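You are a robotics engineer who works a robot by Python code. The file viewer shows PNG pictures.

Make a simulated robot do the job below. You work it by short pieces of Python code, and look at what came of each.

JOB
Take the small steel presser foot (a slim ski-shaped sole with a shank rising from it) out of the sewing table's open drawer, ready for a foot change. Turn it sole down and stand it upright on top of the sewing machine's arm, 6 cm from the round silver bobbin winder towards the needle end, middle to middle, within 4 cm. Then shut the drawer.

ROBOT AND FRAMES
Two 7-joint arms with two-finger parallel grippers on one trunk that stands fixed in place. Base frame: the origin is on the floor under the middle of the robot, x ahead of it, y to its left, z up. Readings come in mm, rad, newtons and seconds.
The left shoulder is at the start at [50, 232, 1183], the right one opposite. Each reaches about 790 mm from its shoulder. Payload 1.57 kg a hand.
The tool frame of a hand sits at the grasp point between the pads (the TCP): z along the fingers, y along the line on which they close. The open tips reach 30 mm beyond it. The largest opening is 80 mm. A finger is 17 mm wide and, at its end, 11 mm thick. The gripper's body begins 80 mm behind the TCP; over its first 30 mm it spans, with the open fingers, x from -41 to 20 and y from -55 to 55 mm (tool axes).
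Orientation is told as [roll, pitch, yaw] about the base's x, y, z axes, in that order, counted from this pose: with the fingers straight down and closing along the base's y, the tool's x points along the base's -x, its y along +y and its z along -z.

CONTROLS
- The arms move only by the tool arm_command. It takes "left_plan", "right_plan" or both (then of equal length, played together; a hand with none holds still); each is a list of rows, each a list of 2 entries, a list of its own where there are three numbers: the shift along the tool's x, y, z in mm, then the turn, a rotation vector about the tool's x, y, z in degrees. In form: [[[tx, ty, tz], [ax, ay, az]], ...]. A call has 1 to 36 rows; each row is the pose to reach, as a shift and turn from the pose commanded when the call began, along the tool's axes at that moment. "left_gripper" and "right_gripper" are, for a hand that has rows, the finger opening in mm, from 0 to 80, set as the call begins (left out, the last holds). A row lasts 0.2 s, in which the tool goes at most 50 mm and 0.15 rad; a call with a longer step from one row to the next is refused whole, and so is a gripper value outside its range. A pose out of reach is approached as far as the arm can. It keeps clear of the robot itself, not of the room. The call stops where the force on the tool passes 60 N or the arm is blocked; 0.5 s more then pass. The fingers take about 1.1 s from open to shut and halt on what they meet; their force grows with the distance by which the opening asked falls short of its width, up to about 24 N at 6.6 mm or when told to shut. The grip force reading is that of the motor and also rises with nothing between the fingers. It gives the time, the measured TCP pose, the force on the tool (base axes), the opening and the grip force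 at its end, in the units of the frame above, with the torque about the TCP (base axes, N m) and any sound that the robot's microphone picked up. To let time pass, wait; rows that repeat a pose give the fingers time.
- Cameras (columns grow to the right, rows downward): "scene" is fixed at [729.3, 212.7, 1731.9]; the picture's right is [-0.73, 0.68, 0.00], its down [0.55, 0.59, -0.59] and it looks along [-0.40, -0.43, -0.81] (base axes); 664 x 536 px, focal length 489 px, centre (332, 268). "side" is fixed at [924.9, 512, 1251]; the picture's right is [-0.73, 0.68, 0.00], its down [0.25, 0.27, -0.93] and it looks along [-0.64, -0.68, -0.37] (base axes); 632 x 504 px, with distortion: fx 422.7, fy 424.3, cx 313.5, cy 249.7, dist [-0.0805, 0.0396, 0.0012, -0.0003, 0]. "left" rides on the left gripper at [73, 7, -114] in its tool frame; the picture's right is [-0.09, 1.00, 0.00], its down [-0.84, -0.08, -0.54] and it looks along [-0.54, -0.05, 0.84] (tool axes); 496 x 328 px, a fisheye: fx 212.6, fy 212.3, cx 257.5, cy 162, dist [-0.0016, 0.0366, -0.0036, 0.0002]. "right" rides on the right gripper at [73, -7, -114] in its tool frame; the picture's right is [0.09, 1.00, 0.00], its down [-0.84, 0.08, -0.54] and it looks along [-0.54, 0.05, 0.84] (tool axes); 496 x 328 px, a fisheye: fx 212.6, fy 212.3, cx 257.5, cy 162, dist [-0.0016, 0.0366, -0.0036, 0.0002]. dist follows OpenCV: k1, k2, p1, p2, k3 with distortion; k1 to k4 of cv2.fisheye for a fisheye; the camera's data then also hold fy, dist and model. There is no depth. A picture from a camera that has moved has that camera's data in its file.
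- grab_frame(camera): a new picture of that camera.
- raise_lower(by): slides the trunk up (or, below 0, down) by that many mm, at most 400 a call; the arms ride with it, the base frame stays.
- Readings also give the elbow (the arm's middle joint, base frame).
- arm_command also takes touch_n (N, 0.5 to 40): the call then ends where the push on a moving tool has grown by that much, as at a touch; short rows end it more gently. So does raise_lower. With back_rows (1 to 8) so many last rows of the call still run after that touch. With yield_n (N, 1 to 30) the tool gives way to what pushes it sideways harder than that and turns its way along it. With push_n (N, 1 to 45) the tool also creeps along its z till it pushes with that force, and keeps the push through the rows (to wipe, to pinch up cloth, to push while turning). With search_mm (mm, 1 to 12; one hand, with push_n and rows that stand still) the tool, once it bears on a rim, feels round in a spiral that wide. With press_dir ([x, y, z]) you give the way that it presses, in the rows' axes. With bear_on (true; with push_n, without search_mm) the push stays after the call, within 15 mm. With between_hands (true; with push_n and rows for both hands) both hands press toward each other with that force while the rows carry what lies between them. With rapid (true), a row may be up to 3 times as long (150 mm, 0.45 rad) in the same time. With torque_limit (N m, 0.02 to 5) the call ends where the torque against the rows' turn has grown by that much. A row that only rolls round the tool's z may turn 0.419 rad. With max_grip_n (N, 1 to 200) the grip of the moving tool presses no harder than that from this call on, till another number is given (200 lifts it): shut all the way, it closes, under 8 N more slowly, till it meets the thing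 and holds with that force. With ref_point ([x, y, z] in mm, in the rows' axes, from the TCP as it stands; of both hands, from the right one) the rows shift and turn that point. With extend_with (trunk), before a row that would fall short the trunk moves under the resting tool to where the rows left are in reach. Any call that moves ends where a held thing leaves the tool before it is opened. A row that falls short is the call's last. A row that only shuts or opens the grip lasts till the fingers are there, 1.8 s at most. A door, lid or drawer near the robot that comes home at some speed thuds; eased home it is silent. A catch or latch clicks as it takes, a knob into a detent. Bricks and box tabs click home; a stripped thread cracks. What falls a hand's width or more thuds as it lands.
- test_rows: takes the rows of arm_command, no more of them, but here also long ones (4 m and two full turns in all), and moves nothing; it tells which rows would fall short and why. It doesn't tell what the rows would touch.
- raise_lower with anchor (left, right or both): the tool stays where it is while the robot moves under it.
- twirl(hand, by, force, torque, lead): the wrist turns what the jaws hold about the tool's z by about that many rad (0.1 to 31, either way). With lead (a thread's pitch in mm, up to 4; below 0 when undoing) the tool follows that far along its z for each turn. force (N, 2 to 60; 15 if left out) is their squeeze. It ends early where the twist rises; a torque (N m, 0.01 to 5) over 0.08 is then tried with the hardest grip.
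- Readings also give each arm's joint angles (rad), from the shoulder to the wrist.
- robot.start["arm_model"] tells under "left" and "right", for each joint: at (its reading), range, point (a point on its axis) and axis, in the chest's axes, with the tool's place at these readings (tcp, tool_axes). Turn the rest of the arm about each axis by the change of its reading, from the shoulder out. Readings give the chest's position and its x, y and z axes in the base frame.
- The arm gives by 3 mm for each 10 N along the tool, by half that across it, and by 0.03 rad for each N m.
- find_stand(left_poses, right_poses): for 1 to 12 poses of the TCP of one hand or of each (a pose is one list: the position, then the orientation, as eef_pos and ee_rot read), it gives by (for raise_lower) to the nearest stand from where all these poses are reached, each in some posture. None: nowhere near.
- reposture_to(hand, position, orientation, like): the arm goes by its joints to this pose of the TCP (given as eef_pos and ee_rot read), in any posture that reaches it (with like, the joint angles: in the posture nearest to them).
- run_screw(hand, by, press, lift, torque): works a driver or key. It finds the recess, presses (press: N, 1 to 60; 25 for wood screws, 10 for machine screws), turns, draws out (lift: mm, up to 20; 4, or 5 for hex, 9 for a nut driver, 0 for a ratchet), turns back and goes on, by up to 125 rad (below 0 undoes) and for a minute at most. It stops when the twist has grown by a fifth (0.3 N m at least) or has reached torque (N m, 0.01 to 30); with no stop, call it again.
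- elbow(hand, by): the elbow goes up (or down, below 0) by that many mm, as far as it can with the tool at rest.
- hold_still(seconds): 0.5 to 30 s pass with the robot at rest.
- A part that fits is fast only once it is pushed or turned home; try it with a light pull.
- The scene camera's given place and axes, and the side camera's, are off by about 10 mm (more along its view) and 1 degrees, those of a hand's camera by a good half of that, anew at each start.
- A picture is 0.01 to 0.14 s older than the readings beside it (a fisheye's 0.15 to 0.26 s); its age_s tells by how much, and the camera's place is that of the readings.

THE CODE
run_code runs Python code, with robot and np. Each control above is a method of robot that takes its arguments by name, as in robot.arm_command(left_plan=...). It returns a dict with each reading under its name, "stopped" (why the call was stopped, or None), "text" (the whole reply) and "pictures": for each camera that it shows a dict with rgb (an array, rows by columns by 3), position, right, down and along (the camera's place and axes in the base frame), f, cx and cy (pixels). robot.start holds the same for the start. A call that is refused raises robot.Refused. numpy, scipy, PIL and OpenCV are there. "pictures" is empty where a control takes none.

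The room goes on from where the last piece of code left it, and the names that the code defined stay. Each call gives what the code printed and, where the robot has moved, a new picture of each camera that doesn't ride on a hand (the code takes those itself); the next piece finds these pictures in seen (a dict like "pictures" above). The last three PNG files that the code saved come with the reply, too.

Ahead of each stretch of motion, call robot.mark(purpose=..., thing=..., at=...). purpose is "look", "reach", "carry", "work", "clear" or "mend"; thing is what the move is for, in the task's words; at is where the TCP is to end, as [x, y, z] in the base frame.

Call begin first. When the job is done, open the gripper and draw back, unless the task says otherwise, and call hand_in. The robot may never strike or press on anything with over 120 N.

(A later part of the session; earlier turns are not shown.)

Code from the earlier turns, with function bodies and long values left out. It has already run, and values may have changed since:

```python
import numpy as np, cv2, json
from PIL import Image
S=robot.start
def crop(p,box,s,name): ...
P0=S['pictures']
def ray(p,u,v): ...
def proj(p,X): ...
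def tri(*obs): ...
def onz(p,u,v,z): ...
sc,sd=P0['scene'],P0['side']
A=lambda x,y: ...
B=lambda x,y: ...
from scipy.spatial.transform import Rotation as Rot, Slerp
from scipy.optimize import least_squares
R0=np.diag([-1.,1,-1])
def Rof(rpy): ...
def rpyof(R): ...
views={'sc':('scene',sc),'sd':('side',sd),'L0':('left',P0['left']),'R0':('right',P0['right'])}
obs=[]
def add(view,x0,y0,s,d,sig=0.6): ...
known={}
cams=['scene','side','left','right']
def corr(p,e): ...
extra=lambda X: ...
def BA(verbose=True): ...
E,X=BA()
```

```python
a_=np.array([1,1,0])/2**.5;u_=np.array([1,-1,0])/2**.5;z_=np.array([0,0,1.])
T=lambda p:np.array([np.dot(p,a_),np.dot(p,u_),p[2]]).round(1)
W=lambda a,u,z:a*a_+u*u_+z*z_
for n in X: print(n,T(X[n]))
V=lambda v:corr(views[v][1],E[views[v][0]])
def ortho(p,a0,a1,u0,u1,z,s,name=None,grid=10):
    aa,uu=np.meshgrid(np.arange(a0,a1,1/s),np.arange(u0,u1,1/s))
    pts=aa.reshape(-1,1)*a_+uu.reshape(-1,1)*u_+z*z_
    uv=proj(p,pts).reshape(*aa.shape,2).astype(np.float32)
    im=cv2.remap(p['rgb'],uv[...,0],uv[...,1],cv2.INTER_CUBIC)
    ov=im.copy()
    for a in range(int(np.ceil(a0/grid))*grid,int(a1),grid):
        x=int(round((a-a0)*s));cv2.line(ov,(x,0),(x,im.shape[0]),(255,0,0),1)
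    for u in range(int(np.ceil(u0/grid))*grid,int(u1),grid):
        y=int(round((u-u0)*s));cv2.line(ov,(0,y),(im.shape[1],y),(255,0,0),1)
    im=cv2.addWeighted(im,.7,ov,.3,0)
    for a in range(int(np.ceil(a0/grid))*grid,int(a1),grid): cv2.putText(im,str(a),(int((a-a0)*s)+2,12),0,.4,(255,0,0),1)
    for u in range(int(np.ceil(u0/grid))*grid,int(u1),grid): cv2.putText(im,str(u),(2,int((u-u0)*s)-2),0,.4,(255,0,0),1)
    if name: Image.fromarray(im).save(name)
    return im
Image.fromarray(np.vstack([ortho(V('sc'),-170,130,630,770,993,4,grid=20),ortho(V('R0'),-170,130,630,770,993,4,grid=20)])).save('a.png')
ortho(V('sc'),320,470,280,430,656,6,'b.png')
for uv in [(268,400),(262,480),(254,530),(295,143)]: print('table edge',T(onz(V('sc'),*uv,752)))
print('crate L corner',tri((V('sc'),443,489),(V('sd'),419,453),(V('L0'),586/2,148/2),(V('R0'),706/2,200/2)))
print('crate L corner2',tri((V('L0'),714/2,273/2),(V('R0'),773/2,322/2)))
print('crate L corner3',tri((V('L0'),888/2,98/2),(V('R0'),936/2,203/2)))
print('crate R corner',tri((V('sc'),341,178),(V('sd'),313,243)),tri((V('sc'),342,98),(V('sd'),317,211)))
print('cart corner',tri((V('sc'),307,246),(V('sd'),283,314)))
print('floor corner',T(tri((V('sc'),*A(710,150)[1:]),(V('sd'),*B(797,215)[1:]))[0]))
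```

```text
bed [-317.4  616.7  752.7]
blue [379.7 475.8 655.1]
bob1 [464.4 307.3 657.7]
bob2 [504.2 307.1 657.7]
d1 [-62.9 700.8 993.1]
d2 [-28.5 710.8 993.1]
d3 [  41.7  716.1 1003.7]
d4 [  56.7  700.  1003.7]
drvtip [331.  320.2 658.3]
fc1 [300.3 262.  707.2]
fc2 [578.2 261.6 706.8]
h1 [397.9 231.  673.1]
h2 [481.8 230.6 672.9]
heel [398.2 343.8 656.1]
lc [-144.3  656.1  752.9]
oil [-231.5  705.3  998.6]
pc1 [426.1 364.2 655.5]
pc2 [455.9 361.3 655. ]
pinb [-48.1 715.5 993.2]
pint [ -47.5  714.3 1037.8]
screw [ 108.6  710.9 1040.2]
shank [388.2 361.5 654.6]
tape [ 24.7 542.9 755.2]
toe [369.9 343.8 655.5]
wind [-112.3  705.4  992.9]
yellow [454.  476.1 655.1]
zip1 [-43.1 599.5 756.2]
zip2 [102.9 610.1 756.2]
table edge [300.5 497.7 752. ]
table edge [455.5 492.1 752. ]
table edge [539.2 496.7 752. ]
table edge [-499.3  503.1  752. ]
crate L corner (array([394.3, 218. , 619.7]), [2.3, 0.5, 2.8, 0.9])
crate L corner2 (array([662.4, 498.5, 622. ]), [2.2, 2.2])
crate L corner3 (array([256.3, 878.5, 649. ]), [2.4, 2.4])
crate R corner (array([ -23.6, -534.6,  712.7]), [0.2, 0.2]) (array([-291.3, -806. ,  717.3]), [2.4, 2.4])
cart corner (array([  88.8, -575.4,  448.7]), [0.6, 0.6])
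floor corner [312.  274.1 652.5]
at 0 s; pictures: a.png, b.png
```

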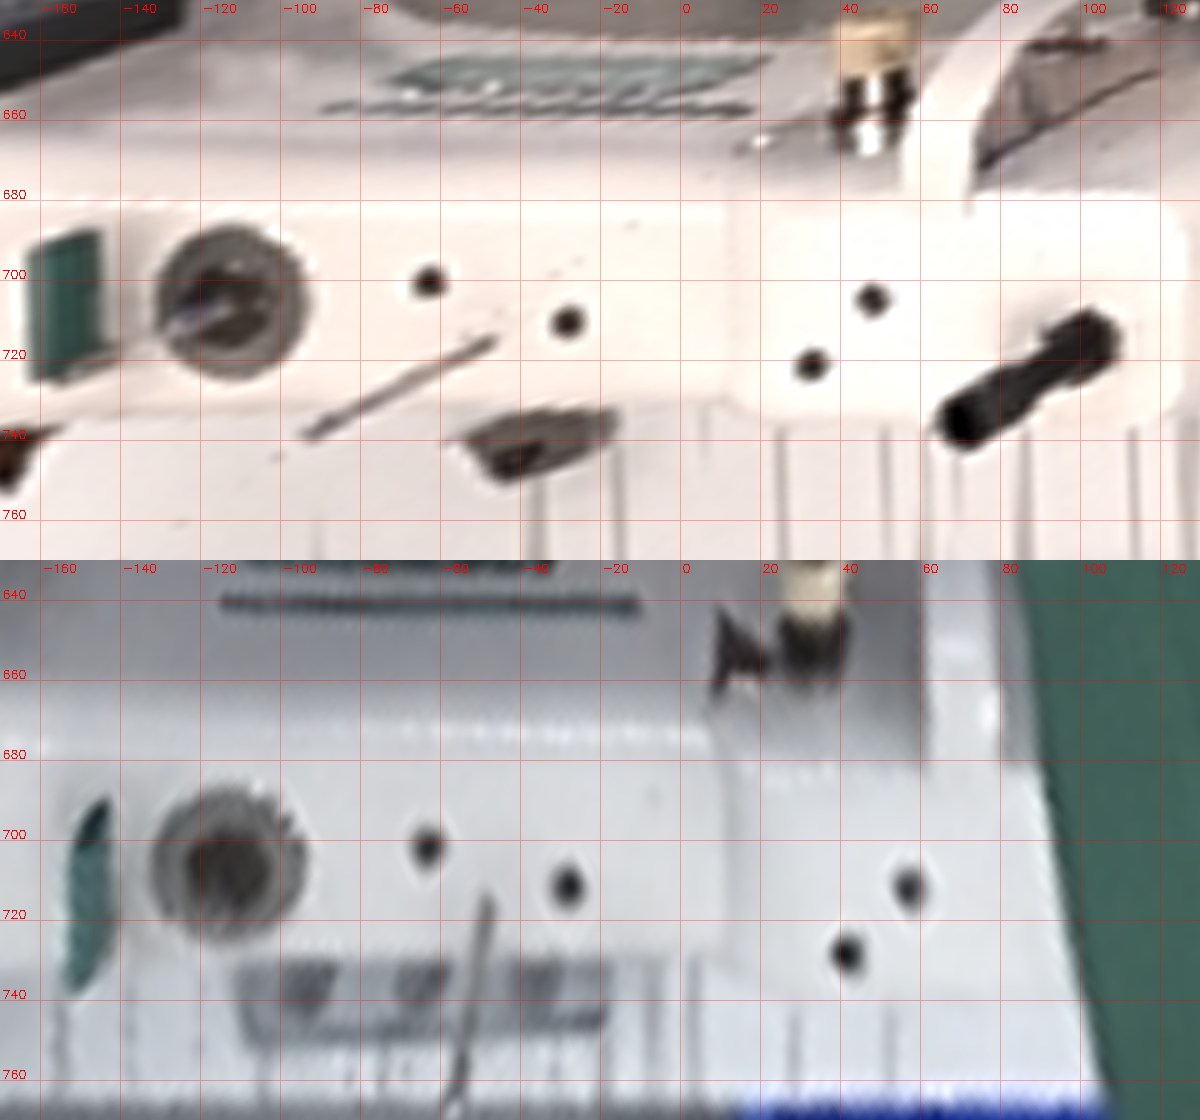

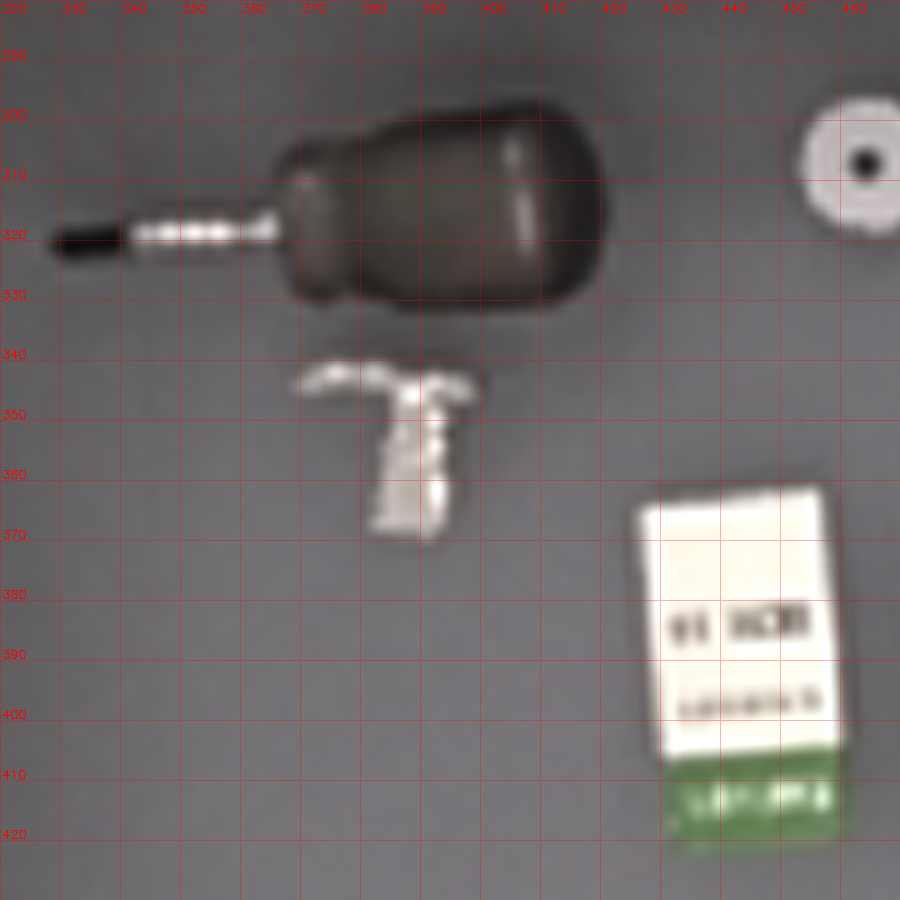

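```python
def Rtab(pitch_deg,yaw_deg=0):
    # pitch>0: fingers lean to +u (90 = level, pointing at the table); yaw about z relative to table frame
    t=np.radians(pitch_deg)
    z=u_*np.sin(t)-z_*np.cos(t);y=a_;x=np.cross(y,z)
    return Rot.from_euler('z',yaw_deg,degrees=True).as_matrix()@np.stack([x,y,z],1)
def pose(p,R): return list(map(float,p))+list(map(float,rpyof(R)))
def FK(h,q,chest_z):
    m=S['arm_model'][h];R=np.eye(3);t=np.zeros(3);pts=[]
    for i in range(7):
        p=np.array(m['point'][i]);ax=np.array(m['axis'][i]);ax/=np.linalg.norm(ax)
        pts.append(R@p+t)
        Ri=Rot.from_rotvec(ax*(q[i]-m['at'][i])).as_matrix()
        t=t+R@(p-Ri@p);R=R@Ri
    off=np.array([0,0,chest_z])
    return R@np.array(m['tcp'])+t+off,R@np.array(m['tool_axes']).T,np.array(pts)+off
def IK(h,p,R,q0,cz):
    rg=np.array(S['arm_model'][h]['range']);q0=np.clip(q0,rg[:,0]+1e-3,rg[:,1]-1e-3)
    def f(q):
        pp,RR,_=FK(h,q,cz);return np.r_[pp-p,300*Rot.from_matrix(RR@R.T).as_rotvec(),2*(q-q0)]
    s=least_squares(f,q0,bounds=(rg[:,0],rg[:,1]));return s.x,np.linalg.norm(s.fun[:6])
for th in (0,8,15,22):
    Rg=Rtab(-th,-4);pg=W(388.3,361,653)-30*Rg[:,2]
    Rp=Rtab(90-th);pp=W(-45,696,1013)-30*Rp[:,2]
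    Rd=Rtab(50)
    print(th,robot.find_stand(right_poses=[pose(pg,Rg),pose(pg+[0,0,80],Rg),pose(pp,Rp),pose(pp-80*u_+[0,0,40],Rp)],left_poses=[pose(W(440,uu,673)-30*Rd[:,2],Rd) for uu in (200,300,400,500)])['text'])
    for cz in (1030,980,930):
        q,e=IK('right',pg,Rg,np.array(S['right_joint angles']),cz)
        q2,e2=IK('right',pp,Rp,q,cz)
        print('   ',cz,q.round(2),round(e,1),FK('right',q,cz)[2][3].round(),'|',q2.round(2),round(e2,1),FK('right',q2,cz)[2][3].round())
print(Rtab(0,-4)[:,0]@a_)
crop(sd,(280,400,335,435),18,'a.png')
```

```text
code7:26: UserWarning: Gimbal lock detected. Setting third angle to zero since it is not possible to uniquely determine all angles.
  print(th,robot.find_stand(right_poses=[pose(pg,Rg),pose(pg+[0,0,80],Rg),pose(pp,Rp),pose(pp-80*u_+[0,0,40],Rp)],left_poses=[pose(W(440,uu,673)-30*Rd[:,2],Rd) for uu in (200,300,400,500)])['text'])
0 by: -300.0
    1030 [ 1.45 -0.16 -2.01  0.69 -1.31  1.21 -1.45] 0.1 [ 335. -167.  988.] | [ 2.61  1.38 -2.57  2.26 -2.86  1.62 -1.49] 50.3 [  98. -519. 1079.]
    980 [ 1.57 -0.11 -1.98  0.81 -1.28  1.28 -1.41] 0.1 [ 340. -180.  970.] | [ 2.77  1.48 -2.57  2.27 -2.86  1.56 -1.67] 28.7 [  79. -524. 1010.]
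    930 [ 1.67 -0.09 -1.95  0.86 -1.24  1.35 -1.39] 0.0 [ 341. -187.  950.] | [ 2.89  1.51 -2.57  2.26 -2.86  1.53 -1.78] 5.1 [  73. -525.  954.]
8 by: None
    1030 [ 1.41 -0.15 -1.95  0.57 -1.21  1.25 -1.62] 0.1 [ 333. -169.  977.] | [ 2.68  1.54 -2.57  2.28 -2.86  1.54 -1.65] 15.6 [  73. -526. 1039.]
    980 [ 1.53 -0.09 -1.93  0.71 -1.18  1.3  -1.55] 0.1 [ 341. -186.  960.] | [ 1.86  1.56 -1.6   2.27 -2.82  1.54 -1.78] 0.1 [  71. -526.  986.]
    930 [ 1.63 -0.06 -1.9   0.77 -1.15  1.37 -1.51] 0.1 [ 343. -194.  939.] | [ 2.03  1.51 -1.58  2.21 -2.7   1.59 -1.91] 0.1 [  85. -525.  947.]
15 by: None
    1030 [ 1.36 -0.2  -1.88  0.35 -1.12  1.33 -1.8 ] 0.3 [ 327. -156.  963.] | [ 1.71  1.58 -1.53  2.27 -2.75  1.53 -1.73] 0.1 [  68. -527. 1033.]
    980 [ 1.48 -0.1  -1.88  0.57 -1.1   1.36 -1.68] 0.1 [ 339. -183.  947.] | [ 1.88  1.53 -1.51  2.22 -2.63  1.59 -1.86] 0.1 [  79. -526.  991.]
    930 [ 1.58 -0.06 -1.86  0.66 -1.07  1.41 -1.63] 0.1 [ 343. -195.  927.] | [ 2.06  1.46 -1.53  2.14 -2.54  1.64 -1.98] 0.1 [  95. -523.  955.]
22 by: None
    1030 [ 1.31 -0.25 -1.82  0.15 -1.06  1.41 -1.96] 7.4 [ 320. -141.  953.] | [ 2.    0.4  -2.23  0.03 -1.55  1.31 -2.67] 245.9 [ 307. -332. 1135.]
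    980 [ 1.42 -0.17 -1.81  0.32 -1.04  1.46 -1.85] 0.3 [ 333. -164.  932.] | [ 1.88  1.49 -1.42  2.15 -2.47  1.64 -1.94] 0.1 [  90. -524.  996.]
    930 [ 1.53 -0.09 -1.8   0.49 -1.01  1.49 -1.75] 0.1 [ 341. -186.  913.] | [ 2.08  1.41 -1.47  2.05 -2.4   1.71 -2.04] 0.1 [ 106. -520.  964.]
0.06975647374412529
at 0 s; pictures: scene, side, a.png
```

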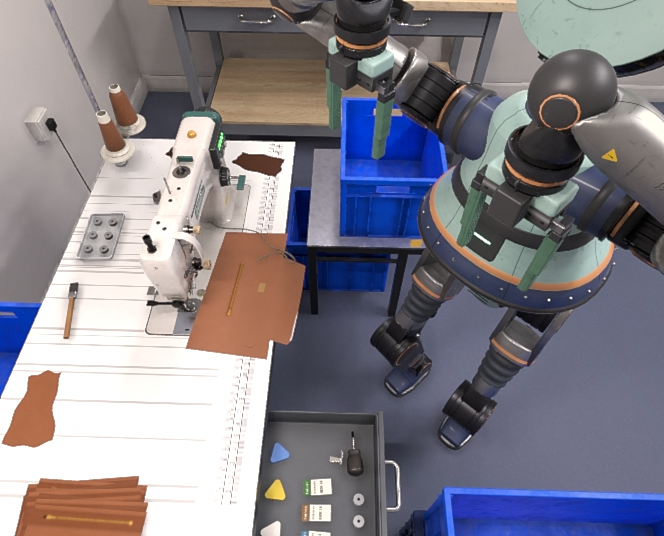

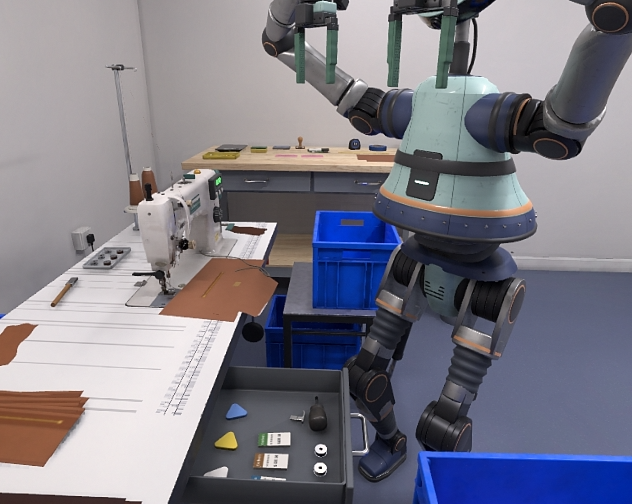

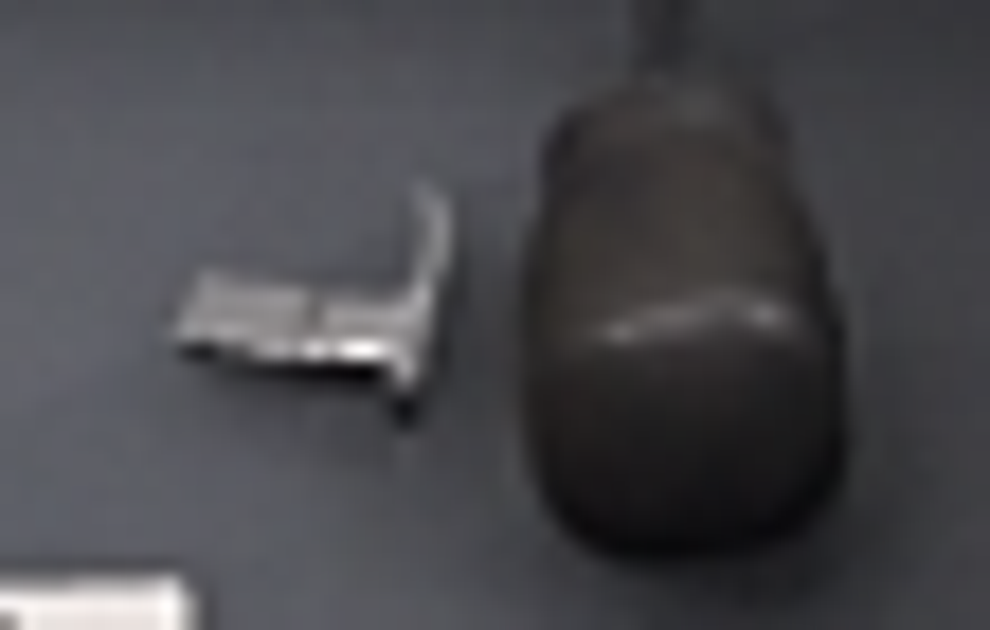

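```python
import warnings;warnings.filterwarnings('ignore')
for th in (0,4,8,12,15):
    Rg=Rtab(-th,-4);pg=W(388.3,361,653)-30*Rg[:,2]
    Rp=Rtab(90-th);pp=W(-45,696,1013)-30*Rp[:,2]
    print(th,[robot.find_stand(right_poses=[x])['text'] for x in [pose(pg,Rg),pose(pg+[0,0,80],Rg),pose(pp,Rp),pose(pp-80*u_+[0,0,40],Rp),pose(pp-30*u_+[0,0,40],Rp)]])
for pit in (40,50,65):
  Rd=Rtab(pit)
  print(pit,[robot.find_stand(left_poses=[pose(W(440,uu,673)-30*Rd[:,2],Rd)])['text'] for uu in (200,300,400,500)])
  print(pit,'R',[robot.find_stand(right_poses=[pose(W(420,uu,673)-30*Rd[:,2],Rd)])['text'] for uu in (200,300,400,500)])
```

```text
0 ['by: -300.0', 'by: -200.0', 'by: 0.0', 'by: 0.0', 'by: 0.0']
4 ['by: -300.0', 'by: -200.0', 'by: 0.0', 'by: 0.0', 'by: 0.0']
8 ['by: -300.0', 'by: -200.0', 'by: 0.0', 'by: 0.0', 'by: 0.0']
12 ['by: None', 'by: None', 'by: 0.0', 'by: -200.0', 'by: 0.0']
15 ['by: None', 'by: None', 'by: 0.0', 'by: -200.0', 'by: 0.0']
40 ['by: 0.0', 'by: -100.0', 'by: -200.0', 'by: -300.0']
40 R ['by: None', 'by: None', 'by: -300.0', 'by: None']
50 ['by: 0.0', 'by: -100.0', 'by: -200.0', 'by: -300.0']
50 R ['by: None', 'by: None', 'by: None', 'by: None']
65 ['by: -100.0', 'by: -100.0', 'by: -200.0', 'by: -300.0']
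65 R ['by: None', 'by: None', 'by: None', 'by: None']
at 0 s; pictures: scene, side
```

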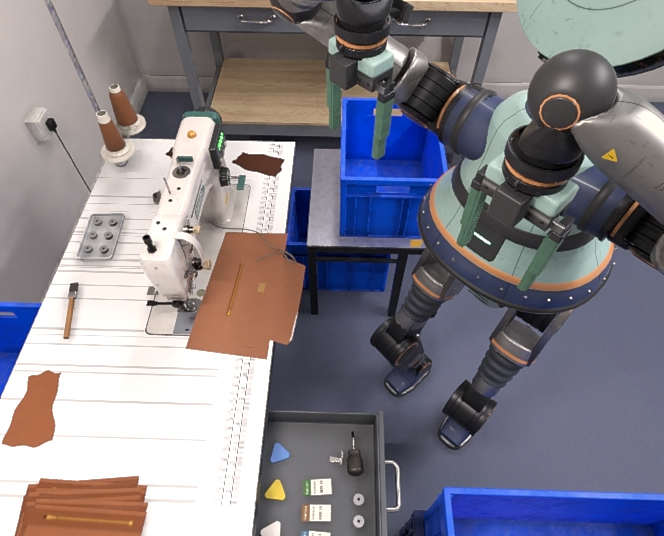

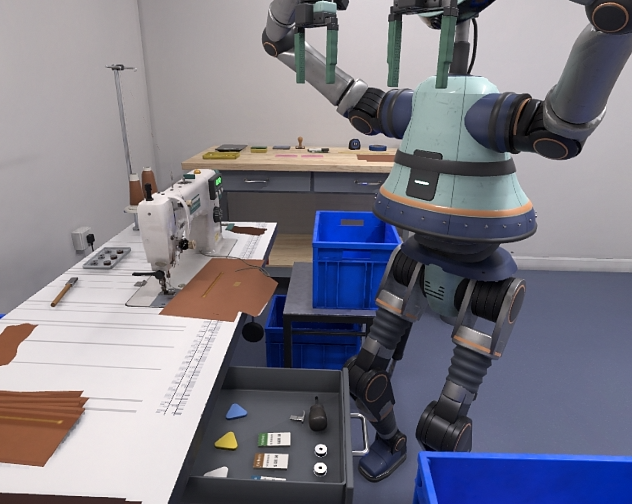

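```python
robot.mark(purpose='reach',thing='presser foot in the drawer',at=[297,-179,1020])
r=robot.raise_lower(by=-260)
print(r['text'])
g=robot.grab_frame(camera='right');print(g.keys())
views['R1']=('right',g['pictures']['right'])
views['L1']=('left',robot.grab_frame(camera='left')['pictures']['left'])
crop(views['R1'][1],(0,0,496,328),2,'a.png')
def cur(r,h): return np.array(r[h+'_eef_pos'],float),Rof(r[h+'_ee_rot'])
def rows_from(p0,Rr,poses):
    return [[(Rr.T@(p-p0)).round(2).tolist(),np.degrees(Rot.from_matrix(Rr.T@R).as_rotvec()).round(3).tolist()] for p,R in poses]
def bez(ctrl,t):
    c=[np.array(x,float) for x in ctrl]
    while len(c)>1: c=[(1-t)*c[i]+t*c[i+1] for i in range(len(c)-1)]
    return c[0]
def ease(n,k=.7):
    t=np.arange(1,n+1)/n;return (1-k)*t+k*(3*t**2-2*t**3)
def slerp(Ra,Rb,t): return Ra@Rot.from_rotvec(t*Rot.from_matrix(Ra.T@Rb).as_rotvec()).as_matrix()
def steps(p0,Rr,poses):
    ps=[(p0,Rr)]+list(poses)
    return max(np.linalg.norm(b[0]-a[0]) for a,b in zip(ps,ps[1:])),max(Rot.from_matrix(a[1].T@b[1]).magnitude() for a,b in zip(ps,ps[1:]))
TH=6
Rg=Rtab(-TH,-4);pg=W(388.3,361,653)-30*Rg[:,2]
p0,Rr=cur(r,'right')
ppre=pg+[0,0,45]
poses=[(bez([p0,p0+[150,110,-60],ppre+[0,0,150],ppre],t),slerp(Rr,Rg,min(1,t/.85))) for t in ease(18)]
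print(steps(p0,Rr,poses))
print(robot.test_rows(right_plan=rows_from(p0,Rr,poses+[(pg,Rg),(pg-[0,0,8],Rg)]))['text'])
```

```text
time: 3.6
left_eef_pos: [334.3, 96.7, 1017.6]
left_ee_rot: [-0.002, 0.0, 0.001]
left_force: [-0.5, -1.3, -0.2]
left_ft_torque: [0.02, -0.01, -0.02]
left_gripper_width: 80.3
left_gripper_force: 0.0
left_joint angles: [2.279, 0.447, -1.417, 1.569, 2.262, -1.976, 1.323]
left_elbow: [256.9, 339.4, 1103.0]
right_eef_pos: [297.7, -178.1, 1020.8]
right_ee_rot: [0.002, -0.001, 0.001]
right_force: [0.4, -0.2, -0.2]
right_ft_torque: [0.02, 0.0, 0.0]
right_gripper_width: 80.1
right_gripper_force: 0.0
right_joint angles: [2.403, 0.728, -1.491, 1.763, -0.773, 2.014, -1.89]
right_elbow: [205.3, -411.0, 1096.6]
trunk travel left (down, up): [-92.0, 351.0]
chest position: [-0.9, -0.7, 923.0]
chest axes: [[1.0, 0.0, 0.0], [0.0, 1.0, 0.0], [0.0, 0.0, 1.0]]
dict_keys(['stopped', 'text', 'taken', 'pictures'])
(np.float64(33.639778046943455), 0.07583401072562193)
every row is in reach
at 4 s; pictures: scene, side, a.png
```

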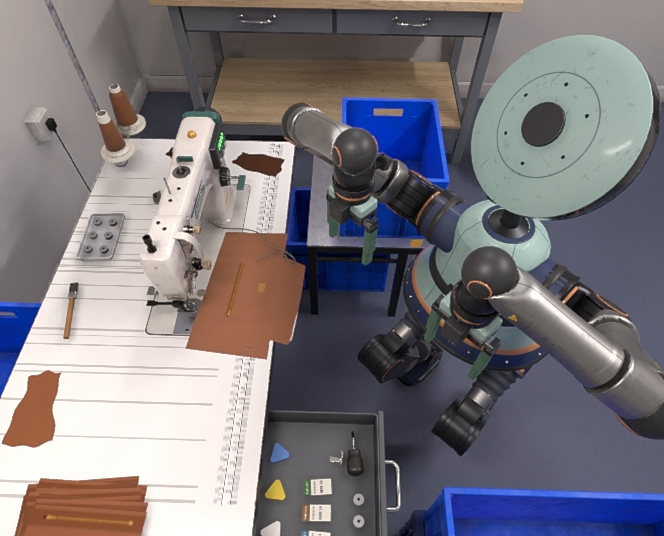

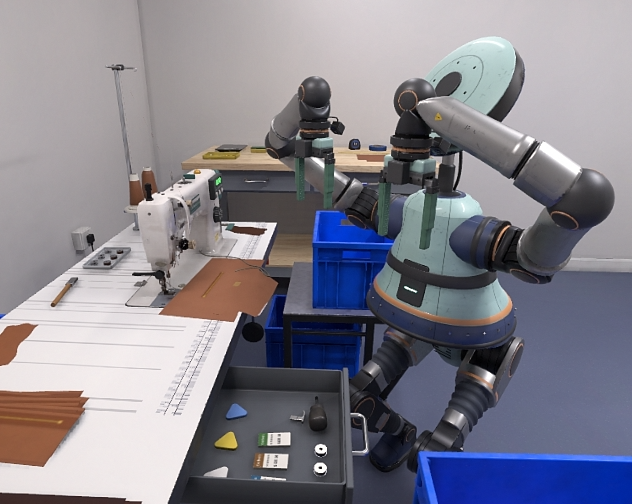

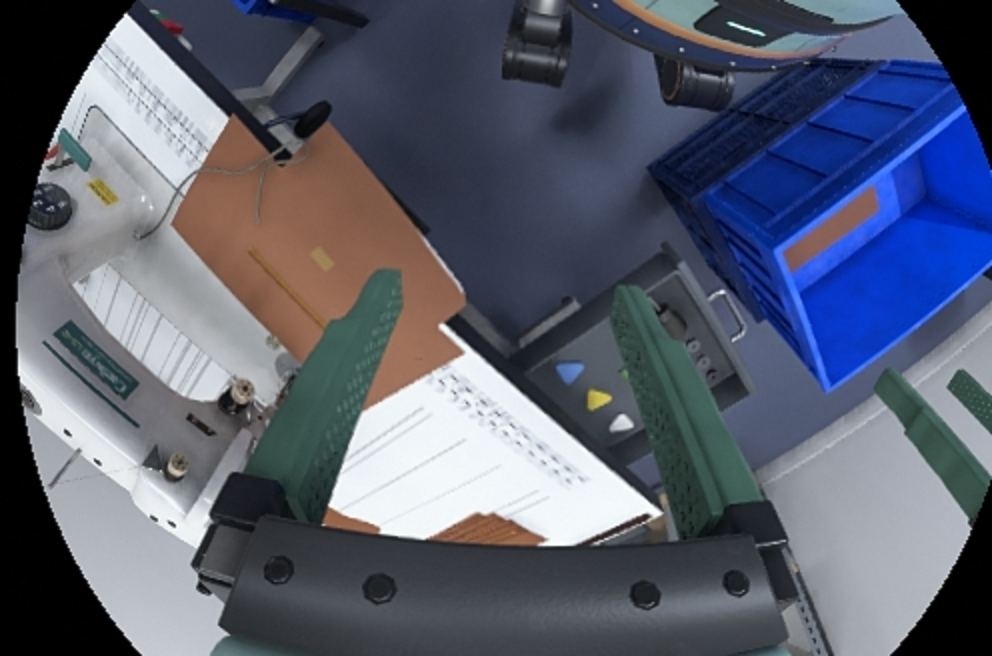

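```python
robot.mark(purpose='reach',thing='presser foot in the drawer',at=pg.round().tolist())
CMD={'right':(p0,Rr),'left':cur(r,'left')}
def go(h,poses,grip=None,**kw):
    global r
    k={h+'_plan':rows_from(*CMD[h],poses)}
    if grip is not None:k[h+'_gripper']=grip
    r=robot.arm_command(**k,**kw)
    CMD[h]=poses[-1] if not r['stopped'] else cur(r,h)
    print(r['text'])
    p,R=cur(r,h);print('TCP tab',T(p),'tip',T(p+30*R[:,2]),'err',(p-poses[-1][0]).round(1),np.degrees(Rot.from_matrix(R@poses[-1][1].T).as_rotvec()).round(2))
    return r
go('right',poses,grip=28)
views['R2']=('right',robot.grab_frame(camera='right')['pictures']['right']);r2=r
crop(views['R2'][1],(0,0,496,328),2,'a.png')
crop(views['R2'][1],(190,60,330,170),8,'b.png')
```

```text
time: 7.5
left_eef_pos: [335.1, 97.2, 1017.5]
left_ee_rot: [-0.002, 0.0, 0.001]
left_force: [0.3, -0.3, -0.1]
left_ft_torque: [0.03, 0.03, -0.03]
left_gripper_width: 80.3
left_gripper_force: 0.1
left_joint angles: [2.278, 0.447, -1.417, 1.571, 2.262, -1.974, 1.325]
left_elbow: [256.9, 339.4, 1103.0]
right_eef_pos: [531.3, 14.8, 724.9]
right_ee_rot: [-0.003, 0.102, -0.856]
right_force: [0.7, -0.6, 0.6]
right_ft_torque: [-0.01, 0.02, 0.02]
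right_gripper_width: 27.9
right_gripper_force: 0.0
right_joint angles: [1.765, -0.07, -1.972, 0.812, -1.037, 1.41, -1.496]
right_elbow: [337.7, -193.9, 972.5]
right joints allow a turn about the tool's z of: [4.712, -1.571]
trunk travel left (down, up): [-92.0, 351.0]
chest position: [-0.9, -0.7, 922.8]
chest axes: [[1.0, 0.0, 0.0], [0.0, 1.0, 0.0], [0.0, 0.0, 1.0]]
TCP tab [386.2 365.2 724.9] tip [386.3 362.2 695.1] err [-0.6 -2.1 -2.9] [-0.23  0.03 -0.03]
at 8 s; pictures: scene, side, a.png, b.png
```

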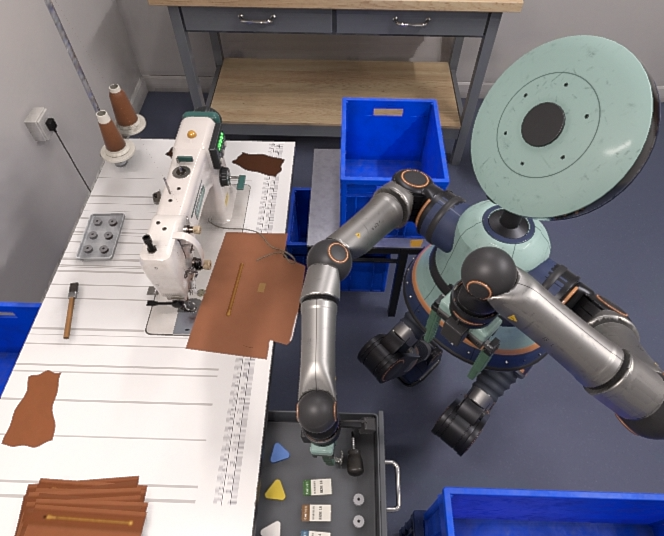

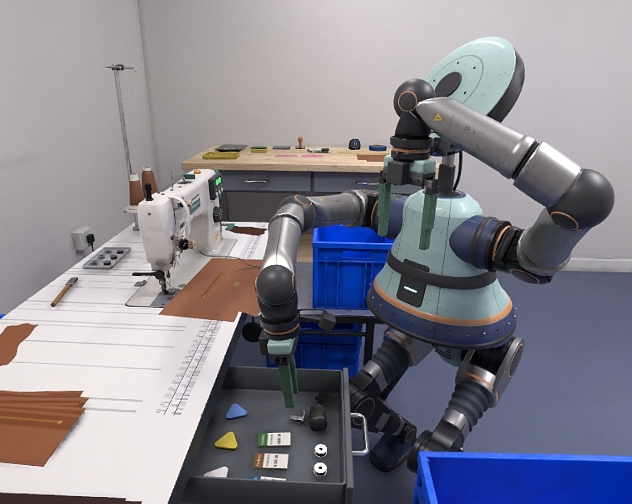

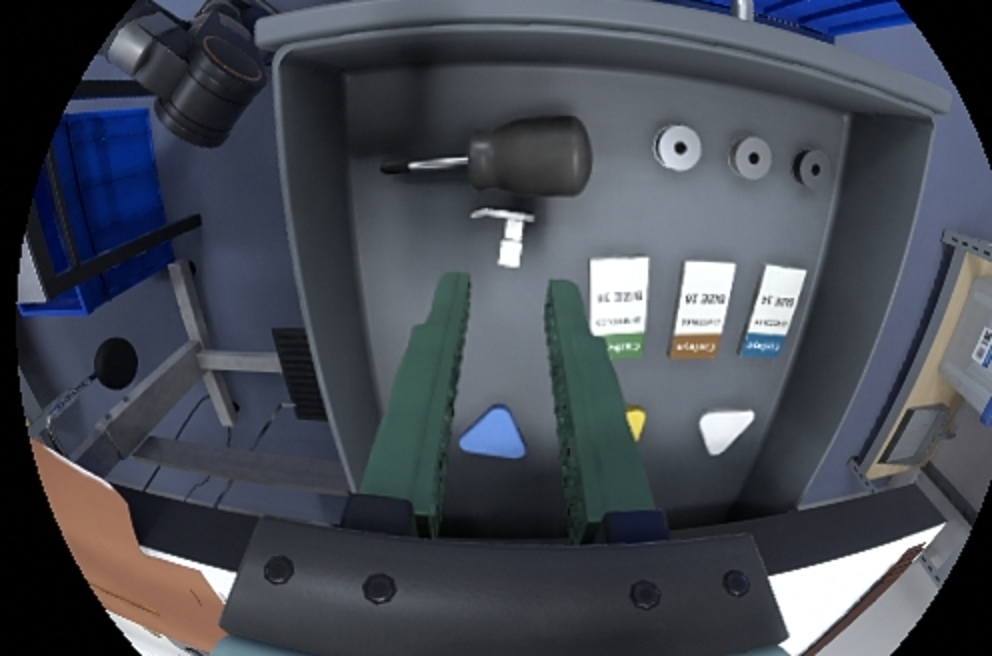

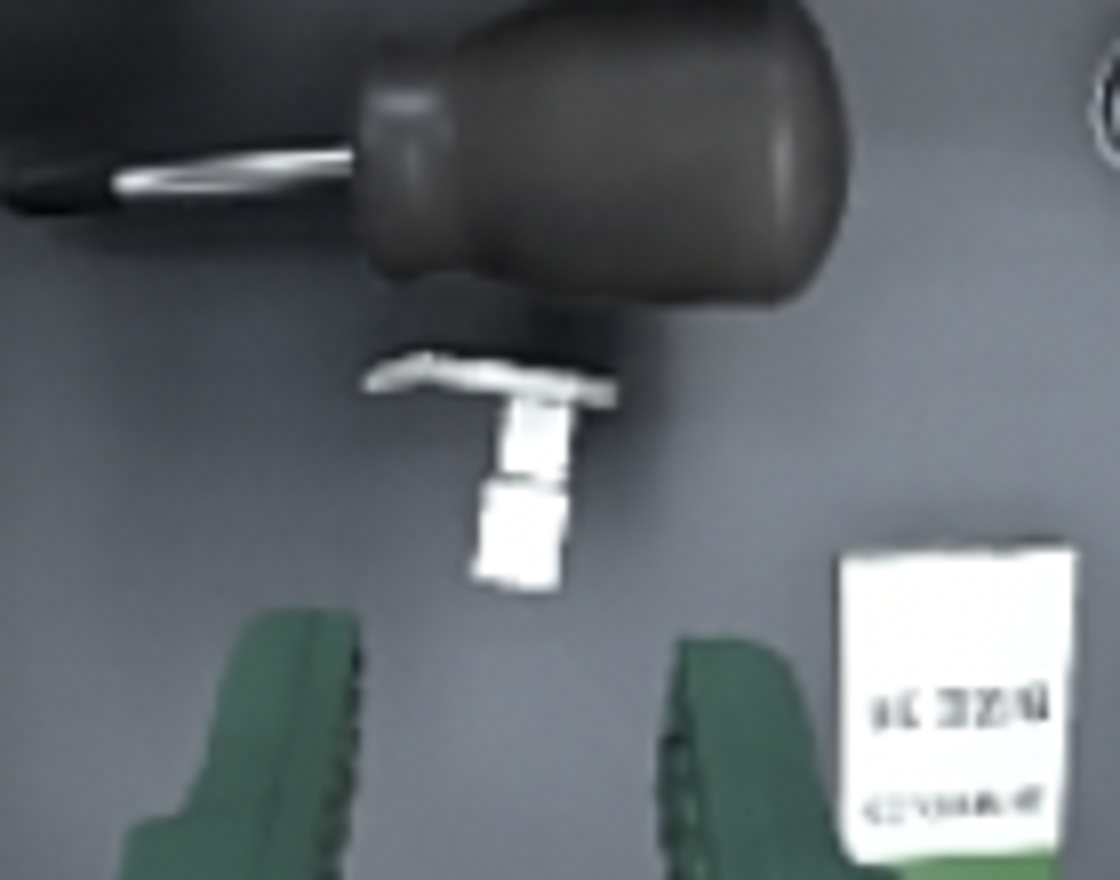

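```python
def centroid(p,u,v,rad,fn):
    im=p['rgb'].astype(float);x0,y0=int(round(u))-rad,int(round(v))-rad
    w=fn(im[y0:y0+2*rad+1,x0:x0+2*rad+1]);w=np.clip((w-np.median(np.r_[w[0],w[-1],w[:,0],w[:,-1]])),0,None);w=np.clip(w/np.percentile(w,97)*1.6-.3,0,1)
    yy,xx=np.mgrid[:w.shape[0],:w.shape[1]];return x0+(w*xx).sum()/w.sum(),y0+(w*yy).sum()/w.sum()
add('R2',0,0,2,dict(bob1=(680.5,148.5),bob2=(753.5,158.5),pc1=(590,258),pc2=(649,257),blue=(493.5,436.5),drvtip=(383,168),fc1=(258,22),fc2=(949,96)))
add('R2',190,60,8,dict(shank=(520,535),toe=(370,381),heel=(612,393)))
add('R2',190,60,8,dict(t2m=(358,612),t2p=(680,640)),0.5)
p,R=cur(r2,'right');known['t2m']=p+R@[8.5,-14,30];known['t2p']=p+R@[8.5,14,30]
print((proj(V('R2'),[known['t2m'],known['t2p']])+.5-[190,60])*8)
add('R1',0,0,2,dict(blue=(570,371),yellow=(597,399),tape=(322,259),lc=(173,224),zip1=(251,251),d1=(68,432.5),d2=(98,462.5),d3=(157,519),d4=(171,524),pinb=(81,450),pint=(50,486),h1=(723,291),h2=(745,333)),0.8)
E,X=BA()
for n in ['shank','toe','heel','pc1','pc2','blue','bob1','d1','d2','wind','pinb']: print(n,T(X[n]))
ortho(V('R2'),360,410,330,380,X['shank'][2],16,'a.png',grid=5)
views['sd2']=('side',seen['side'])
crop(seen['side'],(270,370,335,435),14,'b.png')
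```

```text
[[371.90603447 580.05776905]
 [671.03581183 602.03399174]]
rms 0.537594553530295 max 2.9098180816815784
scene [ 9.8  -0.62  3.68 -0.2   0.21 -0.24]
side [-4.3  -2.7   1.83 -0.25 -0.55 -0.92]
left [-0.19 -1.25 -2.6   0.17  0.1   0.11]
right [ 1.32 -5.65 -0.49  0.16  0.34  0.67]
bed [ 208.6 -659.4  748.7] [2.3 3.1 2.9]
blue [601.3 -65.6 652.5] [0.9 1.  1.7]
bob1 [542.7 113.2 656.2] [0.8 0.7 1.7]
bob2 [570.5 141.4 656.2] [0.9 0.7 1.7]
d1 [ 449.3 -539.6  989. ] [1.6 1.5 1.3]
d2 [ 481.  -522.   989.1] [1.6 1.5 1.3]
d3 [ 534.6 -475.6  999.8] [1.5 1.4 1.2]
d4 [ 533.5 -454.4  999.9] [1.5 1.3 1.2]
drvtip [457.1  10.1 656.8] [0.8 0.9 2.3]
fc1 [394.2  31.6 706.3] [0.9 0.8 1.6]
fc2 [589.3 226.9 705.8] [1.2 1.  1.5]
h1 [441.2 120.6 672.5] [1.1 1.  1.9]
h2 [500.7 180.4 672.6] [1.2 0.9 1.9]
heel [521.6  40.4 654.6] [0.8 0.7 2.2]
lc [ 359.2 -564.   748.8] [1.9 2.4 2.5]
oil [ 332.9 -662.8  994.1] [2.  2.8 2.1]
pc1 [555.2  46.4 653.4] [0.8 0.7 1.9]
pc2 [574.8  68.9 653.3] [0.9 0.7 1.9]
pinb [ 470.4 -539.2  989. ] [1.7 1.7 1.5]
pint [ 469.8 -539.4 1032.7] [1.6 1.6 1.4]
screw [ 578.2 -425.2 1036.4] [1.5 2.1 1.7]
shank [526.9  20.8 652.9] [0.8 0.8 2.1]
tape [ 398.6 -364.6  752.1] [1.4 1.5 2.1]
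toe [501.5  21.5 654.4] [0.7 0.9 2.4]
wind [ 417.5 -578.3  988.5] [1.8 2.2 1.9]
yellow [654.5 -13.  652.6] [1.1 1.1 1.7]
zip1 [ 390.8 -452.3  752.8] [1.6 1.7 1.9]
zip2 [ 501.4 -356.8  752.7] [1.5 1.6 1.9]
shank [387.3 357.9 652.9]
toe [369.9 339.4 654.4]
heel [397.4 340.3 654.6]
pc1 [425.4 359.8 653.4]
pc2 [455.1 357.7 653.3]
blue [378.8 471.6 652.5]
bob1 [463.8 303.7 656.2]
d1 [-63.8 699.3 989. ]
d2 [-29.  709.2 989.1]
wind [-113.7  704.1  988.5]
pinb [-48.6 713.9 989. ]
at 8 s; pictures: a.png, b.png
```

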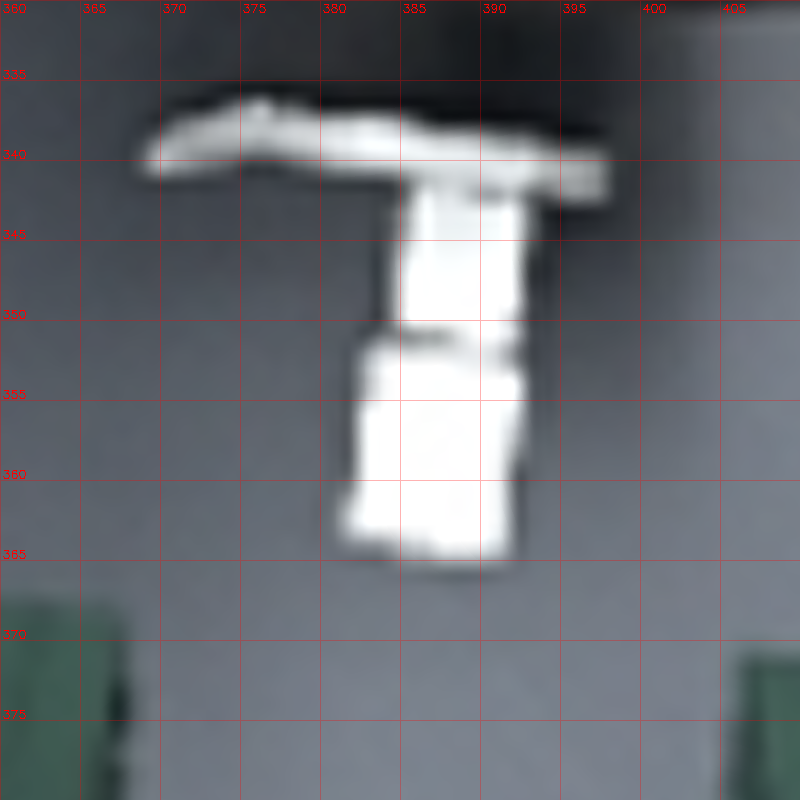

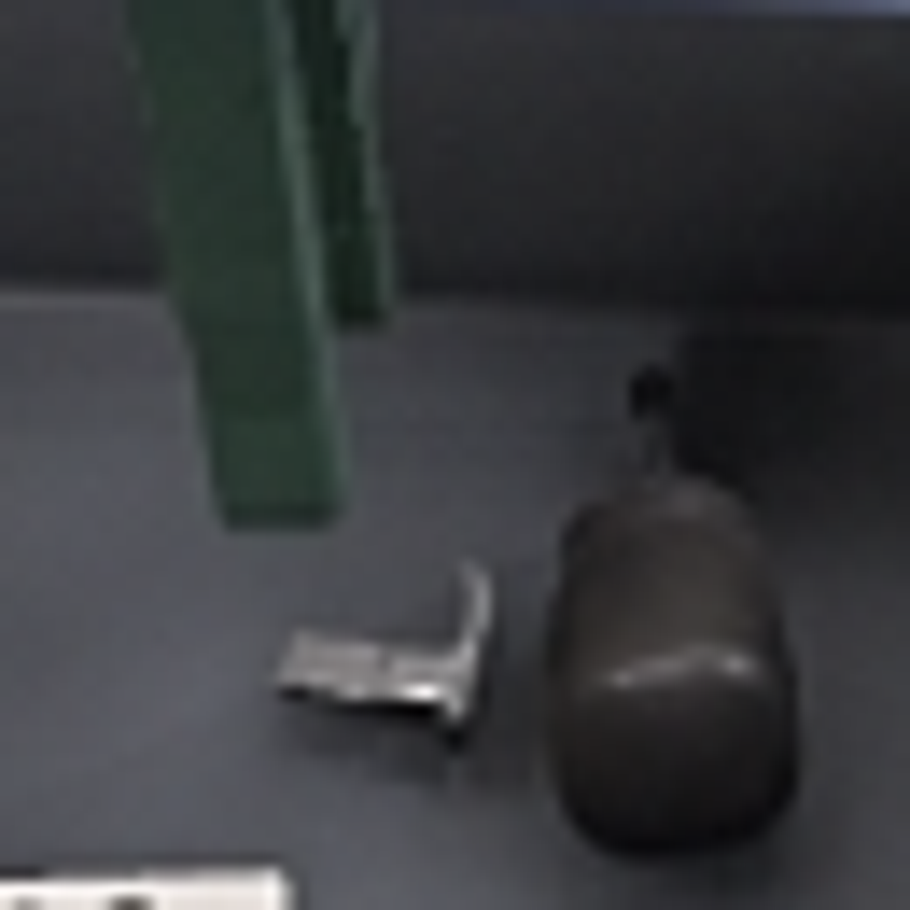

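```python
p,R=cur(r2,'right');known['t2o']=p+R@[0,24,30]
print((proj(V('sd2'),[known['t2o'],p+R@[8.5,-14,30],p+R@[8.5,24,30],p+R@[-8.5,24,30]])+.5-[270,370])*14)
add('sd2',270,370,14,dict(t2o=(280,528)),0.4)
E,X=BA(False);print(E)
for n in ['shank','toe','heel','pc1','pc2','blue','bob1','d1','d2','wind','pinb']: print(n,T(X[n]))
for th in (3,6):
    Rp=Rtab(90-th);pp=W(-45,696,1009)-30*Rp[:,2]
    p1=pg+[0,0,60]
    ps=[(p1,Rg)]+[(bez([p1,p1+[0,0,200],W(-20,420,1050),pp+[0,0,30]-20*u_],t),slerp(Rg,Rp,np.clip((t-.15)/.85,0,1))) for t in ease(26)]+[(pp,Rp)]
    print(steps(*CMD['right'],ps),robot.test_rows(right_plan=rows_from(*CMD['right'],ps))['text'])
```

```text
[[268.05126282 543.25566773]
 [375.83013983 347.26173484]
 [331.54657808 544.23674225]
 [204.76906039 542.2435393 ]]
{'scene': array([10.09615791, -1.50899977,  3.65727661, -0.28545653,  0.16845709,
       -0.19840148]), 'side': array([-5.62446913, -2.77399717, -0.1507772 , -0.31297637, -0.48761324,
       -0.87363283]), 'left': array([-0.46473769, -1.31131442, -2.14040986,  0.17134378,  0.11269145,
        0.11695969]), 'right': array([ 1.69492267, -5.69232694,  0.64795938,  0.17643455,  0.26542701,
        0.68874164])}
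shank [387.5 358.6 650.8]
toe [369.9 340.1 652.2]
heel [397.7 340.9 652.5]
pc1 [425.8 360.6 651.4]
pc2 [455.6 358.5 651.3]
blue [378.9 472.6 650.7]
bob1 [464.3 304.2 654.2]
d1 [-63.8 699.7 988.3]
d2 [-29.  709.7 988.4]
wind [-113.8  704.6  987.7]
pinb [-48.7 714.4 988.3]
(np.float64(38.58372366375898), 0.0990704666902236) every row is in reach
(np.float64(38.611731746309424), 0.09588070844945852) every row is in reach
at 8 s; pictures: scene, side
```

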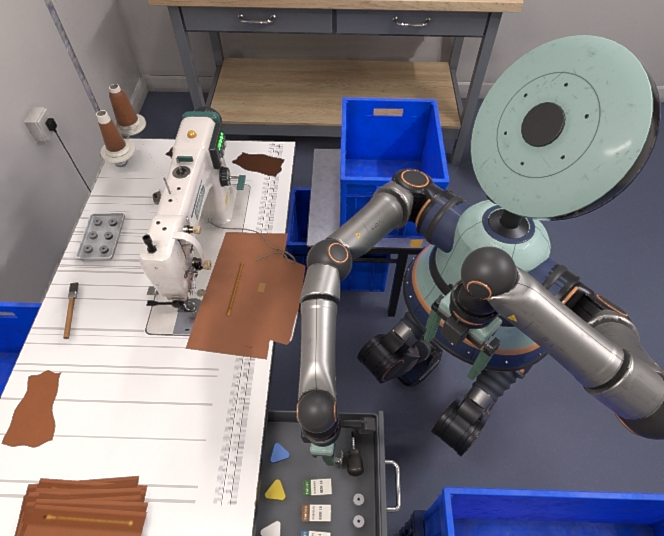

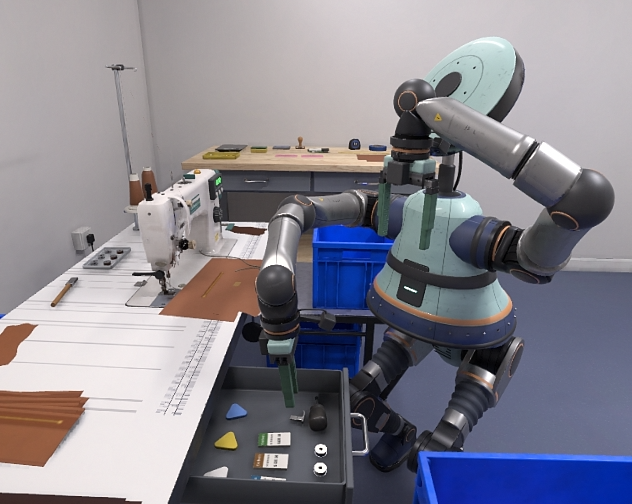

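```python
TH=4
Rg=Rtab(-TH,-5.5)
tcp=lambda tip,R:tip-30*R[:,2]
CMD['right']=cur(r2,'right');p0,Rr=CMD['right']
p1=tcp(W(387.5,357.5,652),Rg)
ps=[(bez([p0,np.r_[p1[:2],p1[2]+18],p1],t),slerp(Rr,Rg,min(1,t*1.3))) for t in np.arange(1,10)/9]+[(p1-[0,0,k],Rg) for k in np.arange(1,13)*.8]
robot.mark(purpose='reach',thing='presser foot, by its shank',at=(p1-[0,0,5]).round().tolist())
go('right',ps,touch_n=2.5)
views['R3']=('right',robot.grab_frame(camera='right')['pictures']['right']);r3=r
views['sd3']=('side',robot.grab_frame(camera='side')['pictures']['side'])
crop(views['R3'][1],(200,80,320,180),9,'a.png')
crop(views['sd3'][1],(270,380,335,445),14,'b.png')
```

```text
time: 12.4
left_eef_pos: [335.1, 97.2, 1017.4]
left_ee_rot: [-0.002, 0.0, 0.001]
left_force: [0.0, 0.0, -0.2]
left_ft_torque: [-0.01, 0.03, 0.0]
left_gripper_width: 80.3
left_gripper_force: 0.0
left_joint angles: [2.278, 0.447, -1.417, 1.571, 2.262, -1.974, 1.325]
left_elbow: [256.9, 339.4, 1103.0]
right_eef_pos: [528.6, 20.1, 676.1]
right_ee_rot: [0.001, 0.068, -0.881]
right_force: [0.1, -0.2, -0.1]
right_ft_torque: [-0.01, -0.01, 0.02]
right_gripper_width: 27.9
right_gripper_force: 0.0
right_joint angles: [1.689, -0.091, -2.016, 0.836, -1.096, 1.312, -1.429]
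right_elbow: [342.7, -189.6, 945.3]
right joints allow a turn about the tool's z of: [4.538, -1.571]
trunk travel left (down, up): [-91.0, 352.0]
chest position: [-0.9, -0.7, 922.8]
chest axes: [[1.0, 0.0, 0.0], [0.0, 1.0, 0.0], [0.0, 0.0, 1.0]]
stopped in row 21 (right hand): the force on the tool changed by as much as was asked; the commanded pose now lies on the row's line, as far along as the tool got
TCP tab [388.  359.6 676.1] tip [388.2 357.5 646.2] err [0.5 0.5 3.8] [-0.04 -0.11  0.02]
at 12 s; pictures: scene, side, a.png, b.png
```

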